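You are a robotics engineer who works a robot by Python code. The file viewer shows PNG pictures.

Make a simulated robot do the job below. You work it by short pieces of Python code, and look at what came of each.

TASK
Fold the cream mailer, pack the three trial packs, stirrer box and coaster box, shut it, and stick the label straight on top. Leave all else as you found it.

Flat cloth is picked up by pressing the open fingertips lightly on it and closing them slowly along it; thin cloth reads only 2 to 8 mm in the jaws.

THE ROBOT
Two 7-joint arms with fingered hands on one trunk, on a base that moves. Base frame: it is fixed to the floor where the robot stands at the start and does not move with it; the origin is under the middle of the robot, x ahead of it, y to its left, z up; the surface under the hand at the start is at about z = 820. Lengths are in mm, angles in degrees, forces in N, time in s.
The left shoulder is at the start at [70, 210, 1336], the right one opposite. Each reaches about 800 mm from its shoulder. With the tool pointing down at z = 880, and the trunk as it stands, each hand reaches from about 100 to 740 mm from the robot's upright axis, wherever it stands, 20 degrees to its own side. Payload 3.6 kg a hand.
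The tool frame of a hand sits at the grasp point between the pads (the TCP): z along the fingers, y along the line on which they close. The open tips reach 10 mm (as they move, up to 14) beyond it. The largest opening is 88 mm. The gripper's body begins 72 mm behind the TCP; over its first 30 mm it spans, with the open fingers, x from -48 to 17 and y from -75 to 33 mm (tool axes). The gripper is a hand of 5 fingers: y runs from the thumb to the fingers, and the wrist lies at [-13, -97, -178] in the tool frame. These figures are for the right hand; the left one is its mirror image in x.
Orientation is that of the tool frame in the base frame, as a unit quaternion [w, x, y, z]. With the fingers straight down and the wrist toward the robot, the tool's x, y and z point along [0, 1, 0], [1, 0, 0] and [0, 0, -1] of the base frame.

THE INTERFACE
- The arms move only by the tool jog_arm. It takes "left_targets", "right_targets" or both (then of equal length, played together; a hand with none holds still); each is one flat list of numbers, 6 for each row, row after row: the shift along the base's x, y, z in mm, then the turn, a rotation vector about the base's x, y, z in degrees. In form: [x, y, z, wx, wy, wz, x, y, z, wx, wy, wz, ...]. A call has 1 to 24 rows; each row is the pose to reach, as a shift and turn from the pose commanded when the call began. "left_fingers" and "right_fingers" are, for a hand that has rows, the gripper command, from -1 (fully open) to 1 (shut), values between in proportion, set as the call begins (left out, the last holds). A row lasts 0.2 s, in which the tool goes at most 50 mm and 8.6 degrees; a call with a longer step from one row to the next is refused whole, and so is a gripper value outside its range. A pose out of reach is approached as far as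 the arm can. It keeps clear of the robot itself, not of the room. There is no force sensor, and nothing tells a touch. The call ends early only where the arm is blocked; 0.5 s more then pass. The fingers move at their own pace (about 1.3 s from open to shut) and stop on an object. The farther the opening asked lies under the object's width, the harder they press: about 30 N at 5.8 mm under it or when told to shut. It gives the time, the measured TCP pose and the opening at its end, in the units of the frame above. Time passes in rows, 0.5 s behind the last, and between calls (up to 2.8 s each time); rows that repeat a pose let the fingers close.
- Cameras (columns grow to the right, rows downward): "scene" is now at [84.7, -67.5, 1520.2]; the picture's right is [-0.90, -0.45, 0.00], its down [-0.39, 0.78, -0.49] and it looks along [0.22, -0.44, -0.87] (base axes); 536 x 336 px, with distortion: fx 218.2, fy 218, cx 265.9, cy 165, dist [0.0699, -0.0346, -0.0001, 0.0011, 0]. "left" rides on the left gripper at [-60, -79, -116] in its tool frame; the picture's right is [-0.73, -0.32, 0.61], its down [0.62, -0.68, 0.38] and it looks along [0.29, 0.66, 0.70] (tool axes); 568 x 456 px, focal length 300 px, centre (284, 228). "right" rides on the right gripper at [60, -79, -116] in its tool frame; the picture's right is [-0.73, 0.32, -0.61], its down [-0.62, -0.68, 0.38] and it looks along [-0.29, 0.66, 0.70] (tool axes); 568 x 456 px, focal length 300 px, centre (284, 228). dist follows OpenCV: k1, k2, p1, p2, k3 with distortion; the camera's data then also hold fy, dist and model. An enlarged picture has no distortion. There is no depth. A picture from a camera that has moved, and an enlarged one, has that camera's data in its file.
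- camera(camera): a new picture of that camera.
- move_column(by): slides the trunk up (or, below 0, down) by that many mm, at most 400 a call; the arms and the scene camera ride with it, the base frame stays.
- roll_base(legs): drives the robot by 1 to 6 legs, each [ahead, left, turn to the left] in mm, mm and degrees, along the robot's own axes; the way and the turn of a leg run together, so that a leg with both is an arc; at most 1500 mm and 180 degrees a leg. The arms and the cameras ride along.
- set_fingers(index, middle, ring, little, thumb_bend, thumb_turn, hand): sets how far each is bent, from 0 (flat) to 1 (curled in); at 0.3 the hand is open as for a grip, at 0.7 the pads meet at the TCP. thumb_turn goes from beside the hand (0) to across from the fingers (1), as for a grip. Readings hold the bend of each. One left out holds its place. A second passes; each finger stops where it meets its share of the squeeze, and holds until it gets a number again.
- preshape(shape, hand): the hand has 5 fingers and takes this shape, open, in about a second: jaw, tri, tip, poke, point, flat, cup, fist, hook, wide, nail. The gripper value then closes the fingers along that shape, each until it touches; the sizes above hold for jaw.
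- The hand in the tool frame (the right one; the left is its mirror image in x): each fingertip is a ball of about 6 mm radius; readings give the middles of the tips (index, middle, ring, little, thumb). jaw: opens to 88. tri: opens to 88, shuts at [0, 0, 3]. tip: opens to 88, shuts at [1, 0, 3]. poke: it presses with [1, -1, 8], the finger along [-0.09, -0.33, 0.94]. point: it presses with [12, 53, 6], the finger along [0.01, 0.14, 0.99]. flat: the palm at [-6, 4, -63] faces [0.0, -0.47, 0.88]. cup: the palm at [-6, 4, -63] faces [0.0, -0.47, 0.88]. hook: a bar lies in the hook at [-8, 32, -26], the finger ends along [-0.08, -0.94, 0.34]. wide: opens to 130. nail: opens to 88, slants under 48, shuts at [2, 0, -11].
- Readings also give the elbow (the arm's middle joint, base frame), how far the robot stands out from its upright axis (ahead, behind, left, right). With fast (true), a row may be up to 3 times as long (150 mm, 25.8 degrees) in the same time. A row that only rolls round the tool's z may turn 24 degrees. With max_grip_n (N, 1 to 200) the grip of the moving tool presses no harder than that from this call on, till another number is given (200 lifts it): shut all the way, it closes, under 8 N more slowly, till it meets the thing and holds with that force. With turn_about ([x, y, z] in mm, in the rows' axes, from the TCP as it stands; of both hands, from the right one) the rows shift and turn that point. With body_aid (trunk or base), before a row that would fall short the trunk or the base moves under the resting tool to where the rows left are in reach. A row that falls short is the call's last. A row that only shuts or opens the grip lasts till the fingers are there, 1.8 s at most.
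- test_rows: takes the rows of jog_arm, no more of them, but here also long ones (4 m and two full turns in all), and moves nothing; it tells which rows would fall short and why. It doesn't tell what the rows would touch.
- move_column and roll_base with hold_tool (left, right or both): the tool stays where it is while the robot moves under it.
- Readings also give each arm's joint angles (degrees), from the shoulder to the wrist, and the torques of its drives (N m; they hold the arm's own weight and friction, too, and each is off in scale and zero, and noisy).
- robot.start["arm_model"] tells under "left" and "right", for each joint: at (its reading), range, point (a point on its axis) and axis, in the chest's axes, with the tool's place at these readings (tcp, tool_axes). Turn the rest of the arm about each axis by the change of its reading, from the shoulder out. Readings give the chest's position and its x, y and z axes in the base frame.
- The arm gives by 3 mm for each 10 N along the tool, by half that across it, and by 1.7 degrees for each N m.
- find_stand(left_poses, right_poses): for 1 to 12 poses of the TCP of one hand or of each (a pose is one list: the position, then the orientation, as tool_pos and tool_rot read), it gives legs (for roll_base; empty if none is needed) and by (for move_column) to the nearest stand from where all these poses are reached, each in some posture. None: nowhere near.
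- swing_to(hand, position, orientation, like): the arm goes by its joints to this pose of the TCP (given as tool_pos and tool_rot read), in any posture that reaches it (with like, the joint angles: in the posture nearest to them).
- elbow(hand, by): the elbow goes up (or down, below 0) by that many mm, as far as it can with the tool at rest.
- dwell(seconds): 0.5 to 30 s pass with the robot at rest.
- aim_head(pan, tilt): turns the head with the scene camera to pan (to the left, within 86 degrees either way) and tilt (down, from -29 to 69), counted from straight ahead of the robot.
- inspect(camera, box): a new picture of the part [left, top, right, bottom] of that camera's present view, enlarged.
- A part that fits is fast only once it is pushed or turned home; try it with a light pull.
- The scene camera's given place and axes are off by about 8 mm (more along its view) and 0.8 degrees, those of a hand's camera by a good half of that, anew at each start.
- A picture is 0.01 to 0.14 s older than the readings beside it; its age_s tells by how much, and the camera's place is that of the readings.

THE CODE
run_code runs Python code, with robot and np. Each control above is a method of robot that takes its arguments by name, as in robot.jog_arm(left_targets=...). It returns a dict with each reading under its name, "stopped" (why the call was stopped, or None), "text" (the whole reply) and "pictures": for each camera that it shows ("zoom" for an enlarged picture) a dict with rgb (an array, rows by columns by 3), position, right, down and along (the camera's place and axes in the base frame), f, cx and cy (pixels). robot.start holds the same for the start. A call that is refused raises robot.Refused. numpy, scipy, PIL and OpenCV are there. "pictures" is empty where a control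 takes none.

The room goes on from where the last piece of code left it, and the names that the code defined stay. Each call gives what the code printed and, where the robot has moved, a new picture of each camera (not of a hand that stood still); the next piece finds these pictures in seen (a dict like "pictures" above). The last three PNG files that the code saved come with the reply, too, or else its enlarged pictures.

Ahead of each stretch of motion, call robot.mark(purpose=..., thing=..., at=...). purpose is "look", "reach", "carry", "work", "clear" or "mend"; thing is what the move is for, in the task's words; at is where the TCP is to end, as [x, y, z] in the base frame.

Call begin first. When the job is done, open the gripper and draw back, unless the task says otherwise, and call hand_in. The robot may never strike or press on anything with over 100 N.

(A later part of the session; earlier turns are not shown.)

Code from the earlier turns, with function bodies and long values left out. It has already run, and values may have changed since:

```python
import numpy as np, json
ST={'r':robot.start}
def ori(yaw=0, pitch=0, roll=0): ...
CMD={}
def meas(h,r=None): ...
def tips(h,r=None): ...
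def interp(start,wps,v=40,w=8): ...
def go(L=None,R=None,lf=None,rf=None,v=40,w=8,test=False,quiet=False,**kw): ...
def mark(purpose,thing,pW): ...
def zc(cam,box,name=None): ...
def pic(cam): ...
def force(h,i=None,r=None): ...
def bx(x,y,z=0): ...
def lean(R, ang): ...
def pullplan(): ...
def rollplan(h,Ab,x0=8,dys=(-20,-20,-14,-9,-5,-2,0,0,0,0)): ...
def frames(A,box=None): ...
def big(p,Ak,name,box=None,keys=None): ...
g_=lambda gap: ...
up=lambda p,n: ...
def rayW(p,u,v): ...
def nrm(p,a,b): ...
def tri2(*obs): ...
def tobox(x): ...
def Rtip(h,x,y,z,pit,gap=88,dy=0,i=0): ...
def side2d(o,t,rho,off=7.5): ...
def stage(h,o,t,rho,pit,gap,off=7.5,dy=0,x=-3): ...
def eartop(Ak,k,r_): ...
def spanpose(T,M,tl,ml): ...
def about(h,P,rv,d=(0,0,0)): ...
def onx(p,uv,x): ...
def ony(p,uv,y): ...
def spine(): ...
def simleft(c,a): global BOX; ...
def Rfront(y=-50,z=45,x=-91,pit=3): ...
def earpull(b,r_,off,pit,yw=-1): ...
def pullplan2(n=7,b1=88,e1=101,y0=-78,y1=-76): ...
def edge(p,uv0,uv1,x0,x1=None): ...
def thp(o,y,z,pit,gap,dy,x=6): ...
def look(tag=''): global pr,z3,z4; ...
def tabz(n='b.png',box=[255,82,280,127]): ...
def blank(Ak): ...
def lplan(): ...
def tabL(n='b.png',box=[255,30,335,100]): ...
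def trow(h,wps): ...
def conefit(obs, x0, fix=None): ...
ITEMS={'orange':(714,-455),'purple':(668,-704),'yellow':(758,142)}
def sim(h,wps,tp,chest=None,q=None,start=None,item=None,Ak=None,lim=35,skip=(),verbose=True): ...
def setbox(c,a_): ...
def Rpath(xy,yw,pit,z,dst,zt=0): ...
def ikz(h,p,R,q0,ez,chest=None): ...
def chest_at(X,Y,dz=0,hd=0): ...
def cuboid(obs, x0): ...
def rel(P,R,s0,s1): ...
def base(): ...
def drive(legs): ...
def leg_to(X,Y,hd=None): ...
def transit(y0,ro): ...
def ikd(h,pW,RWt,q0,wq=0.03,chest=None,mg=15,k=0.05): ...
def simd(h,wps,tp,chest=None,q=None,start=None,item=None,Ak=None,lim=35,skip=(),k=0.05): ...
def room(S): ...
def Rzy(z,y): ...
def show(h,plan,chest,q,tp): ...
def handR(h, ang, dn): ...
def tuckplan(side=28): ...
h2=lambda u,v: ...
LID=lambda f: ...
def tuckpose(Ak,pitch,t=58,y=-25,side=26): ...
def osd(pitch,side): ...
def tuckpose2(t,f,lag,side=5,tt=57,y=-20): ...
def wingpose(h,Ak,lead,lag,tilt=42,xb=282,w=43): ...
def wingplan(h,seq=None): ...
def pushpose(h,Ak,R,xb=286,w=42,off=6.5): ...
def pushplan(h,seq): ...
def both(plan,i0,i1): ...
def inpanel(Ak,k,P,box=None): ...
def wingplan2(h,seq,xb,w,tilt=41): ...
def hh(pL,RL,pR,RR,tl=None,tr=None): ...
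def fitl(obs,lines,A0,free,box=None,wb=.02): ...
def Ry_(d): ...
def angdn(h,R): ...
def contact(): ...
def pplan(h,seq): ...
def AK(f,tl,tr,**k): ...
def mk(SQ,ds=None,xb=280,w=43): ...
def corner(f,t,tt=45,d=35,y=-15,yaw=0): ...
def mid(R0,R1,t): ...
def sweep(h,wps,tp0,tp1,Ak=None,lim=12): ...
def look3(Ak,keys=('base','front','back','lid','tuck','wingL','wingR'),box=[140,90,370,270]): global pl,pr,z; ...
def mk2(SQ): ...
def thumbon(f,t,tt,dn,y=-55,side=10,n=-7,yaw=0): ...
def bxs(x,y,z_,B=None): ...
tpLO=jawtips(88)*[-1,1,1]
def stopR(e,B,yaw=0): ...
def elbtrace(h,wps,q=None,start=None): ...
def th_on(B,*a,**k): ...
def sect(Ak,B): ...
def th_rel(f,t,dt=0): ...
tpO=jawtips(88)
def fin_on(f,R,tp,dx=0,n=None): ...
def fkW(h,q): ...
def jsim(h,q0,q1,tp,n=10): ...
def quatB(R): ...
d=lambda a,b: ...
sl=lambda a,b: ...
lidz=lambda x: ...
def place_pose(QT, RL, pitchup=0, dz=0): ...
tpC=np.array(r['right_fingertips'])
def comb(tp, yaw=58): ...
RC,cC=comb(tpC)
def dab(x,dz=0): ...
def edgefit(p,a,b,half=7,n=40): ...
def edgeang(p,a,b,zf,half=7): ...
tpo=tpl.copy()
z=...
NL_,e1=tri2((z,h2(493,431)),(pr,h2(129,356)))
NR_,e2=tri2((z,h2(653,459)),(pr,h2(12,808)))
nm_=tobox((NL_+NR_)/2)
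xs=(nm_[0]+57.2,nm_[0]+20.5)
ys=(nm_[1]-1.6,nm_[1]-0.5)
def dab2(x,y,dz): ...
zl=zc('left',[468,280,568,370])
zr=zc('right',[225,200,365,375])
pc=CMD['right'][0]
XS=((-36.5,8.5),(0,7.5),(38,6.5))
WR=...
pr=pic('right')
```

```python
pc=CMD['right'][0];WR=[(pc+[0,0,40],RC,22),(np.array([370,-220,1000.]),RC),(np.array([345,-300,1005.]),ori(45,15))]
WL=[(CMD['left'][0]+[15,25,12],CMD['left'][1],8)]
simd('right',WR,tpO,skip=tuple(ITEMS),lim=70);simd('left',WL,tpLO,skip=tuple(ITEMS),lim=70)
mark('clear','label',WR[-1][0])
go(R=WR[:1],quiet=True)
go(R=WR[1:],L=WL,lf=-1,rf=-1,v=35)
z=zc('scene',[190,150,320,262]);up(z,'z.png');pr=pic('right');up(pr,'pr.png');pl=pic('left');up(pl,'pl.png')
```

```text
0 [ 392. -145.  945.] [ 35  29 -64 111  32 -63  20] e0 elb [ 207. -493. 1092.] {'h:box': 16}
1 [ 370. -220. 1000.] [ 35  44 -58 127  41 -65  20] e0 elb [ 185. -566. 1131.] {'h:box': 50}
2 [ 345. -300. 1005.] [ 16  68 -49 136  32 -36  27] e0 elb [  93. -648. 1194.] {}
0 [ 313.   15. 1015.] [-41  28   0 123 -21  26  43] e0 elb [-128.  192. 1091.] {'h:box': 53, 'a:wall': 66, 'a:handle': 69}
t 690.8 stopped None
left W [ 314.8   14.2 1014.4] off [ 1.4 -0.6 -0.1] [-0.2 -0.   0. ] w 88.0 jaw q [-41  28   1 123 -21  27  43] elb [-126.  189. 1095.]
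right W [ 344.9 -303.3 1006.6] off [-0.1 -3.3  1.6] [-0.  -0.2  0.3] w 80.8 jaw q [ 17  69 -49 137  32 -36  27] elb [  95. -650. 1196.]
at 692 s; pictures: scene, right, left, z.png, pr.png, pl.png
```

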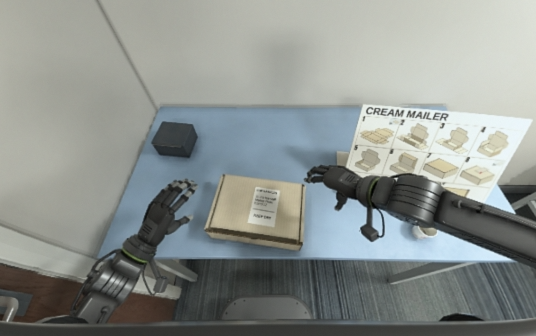

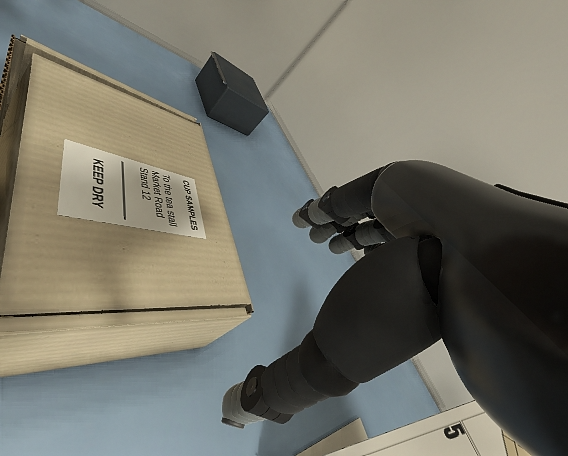

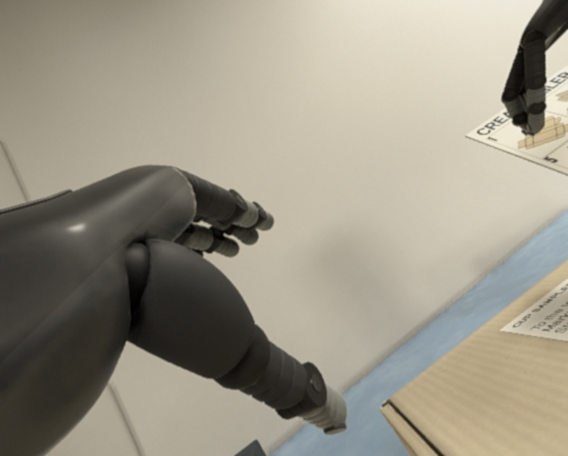

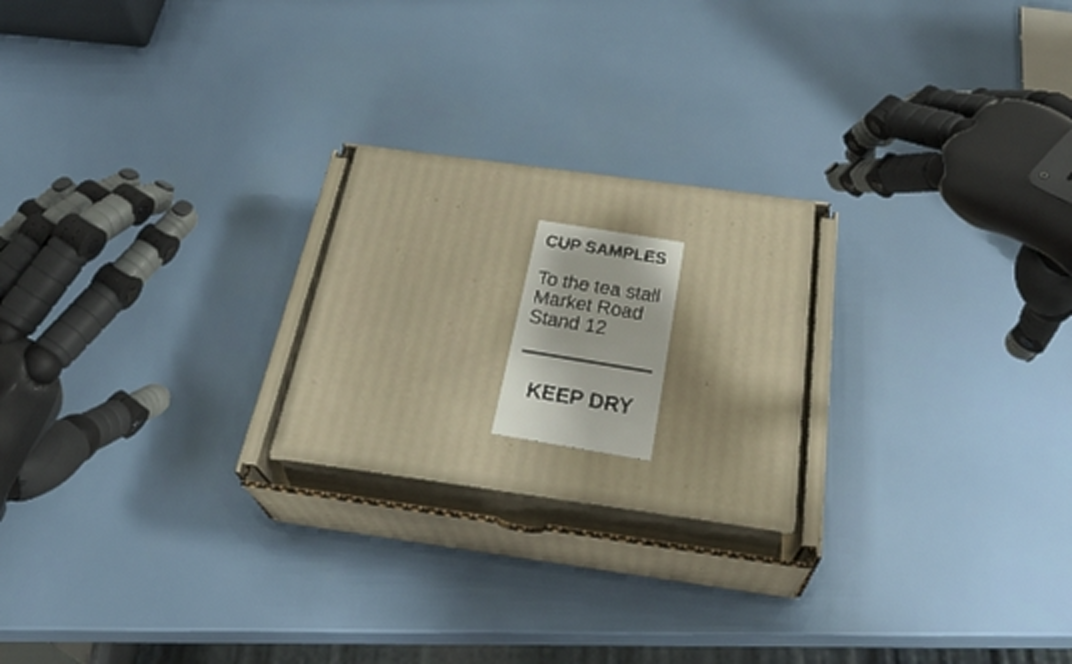

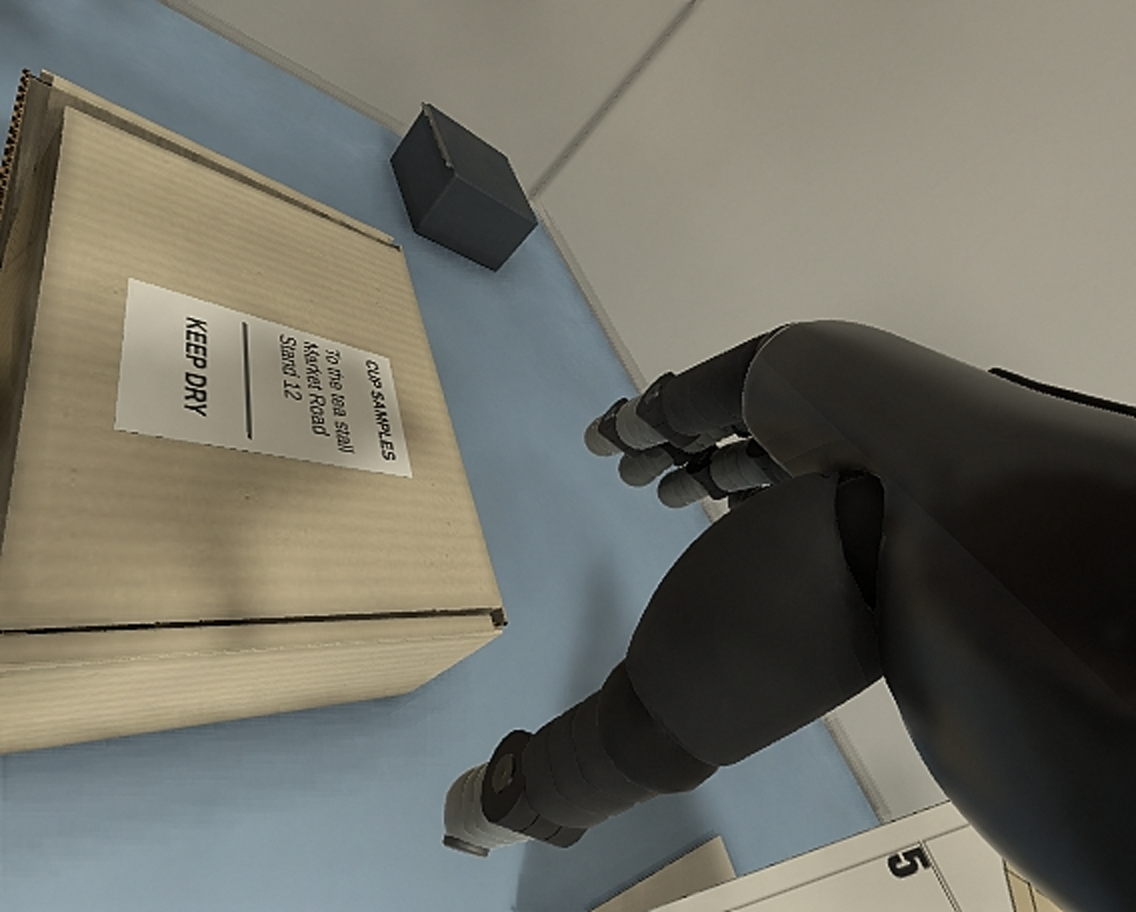

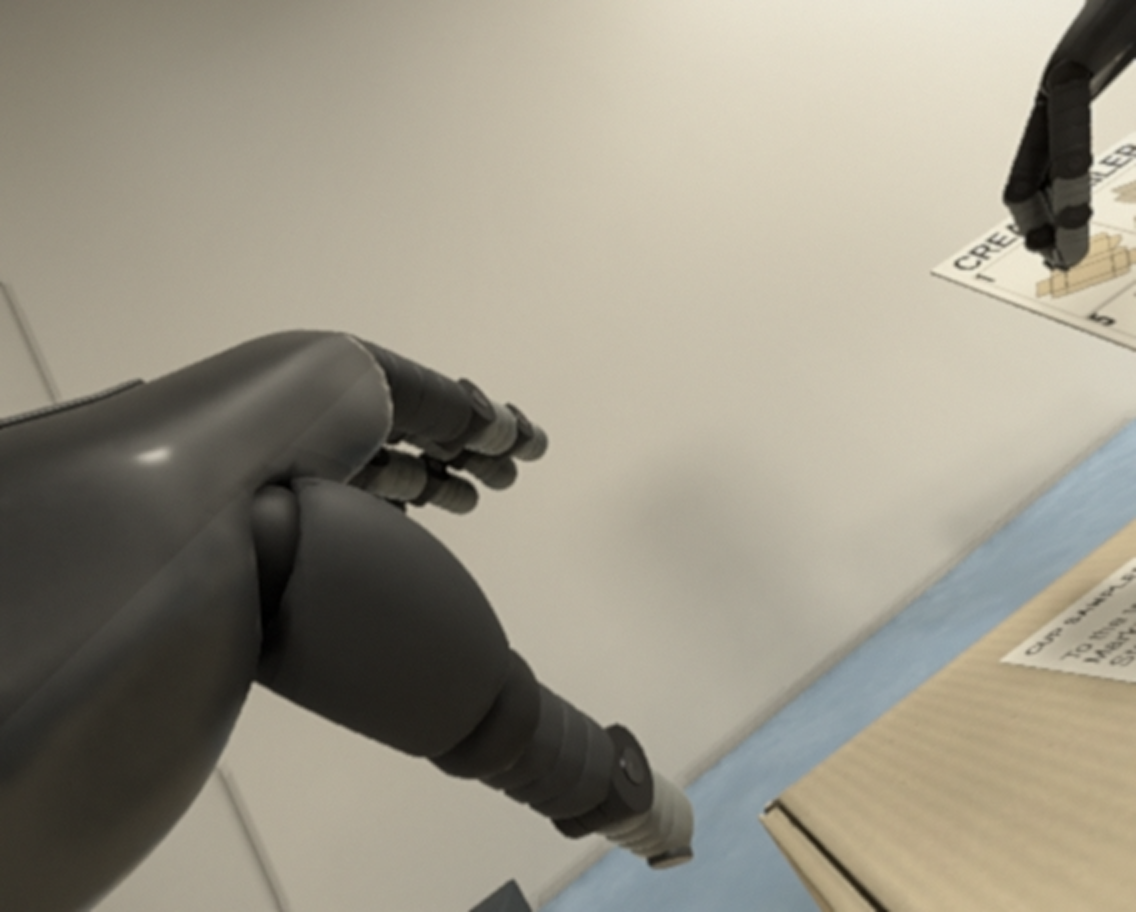

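```python
r = robot.camera(camera="scene")
from PIL import Image
im = Image.fromarray(r["pictures"]["scene"]["rgb"]).resize((1072,672), Image.LANCZOS)
im.save("final_scene.png")
print(r["text"][:1500])
```

```text
taken
at 694 s; pictures: final_scene.png
```

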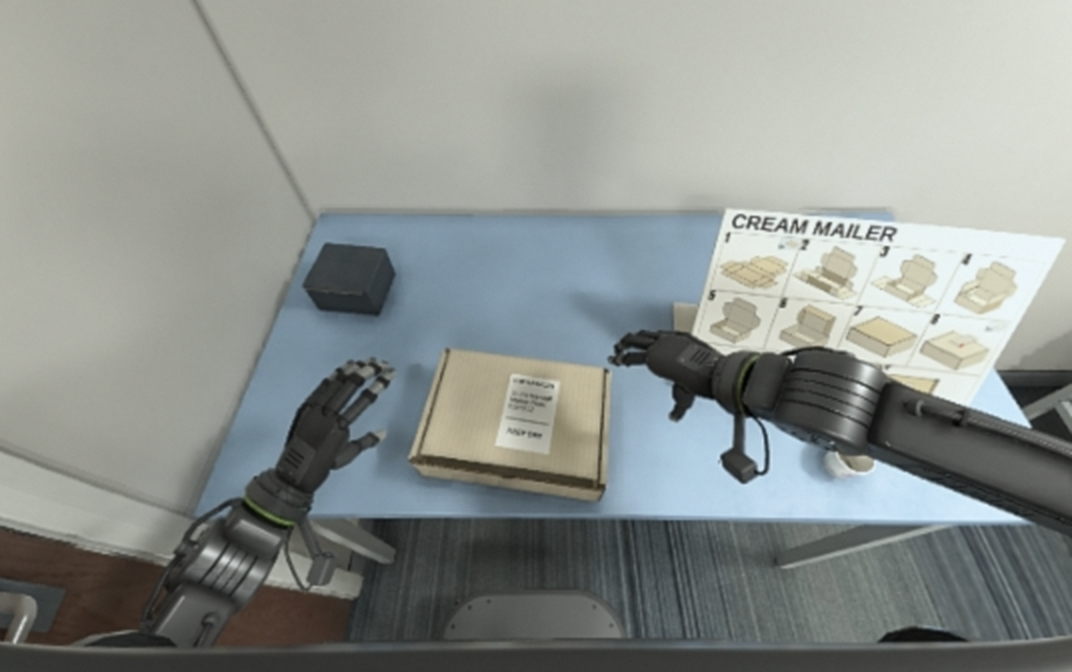

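Request:
hand_in()

```text
Handed in.
```

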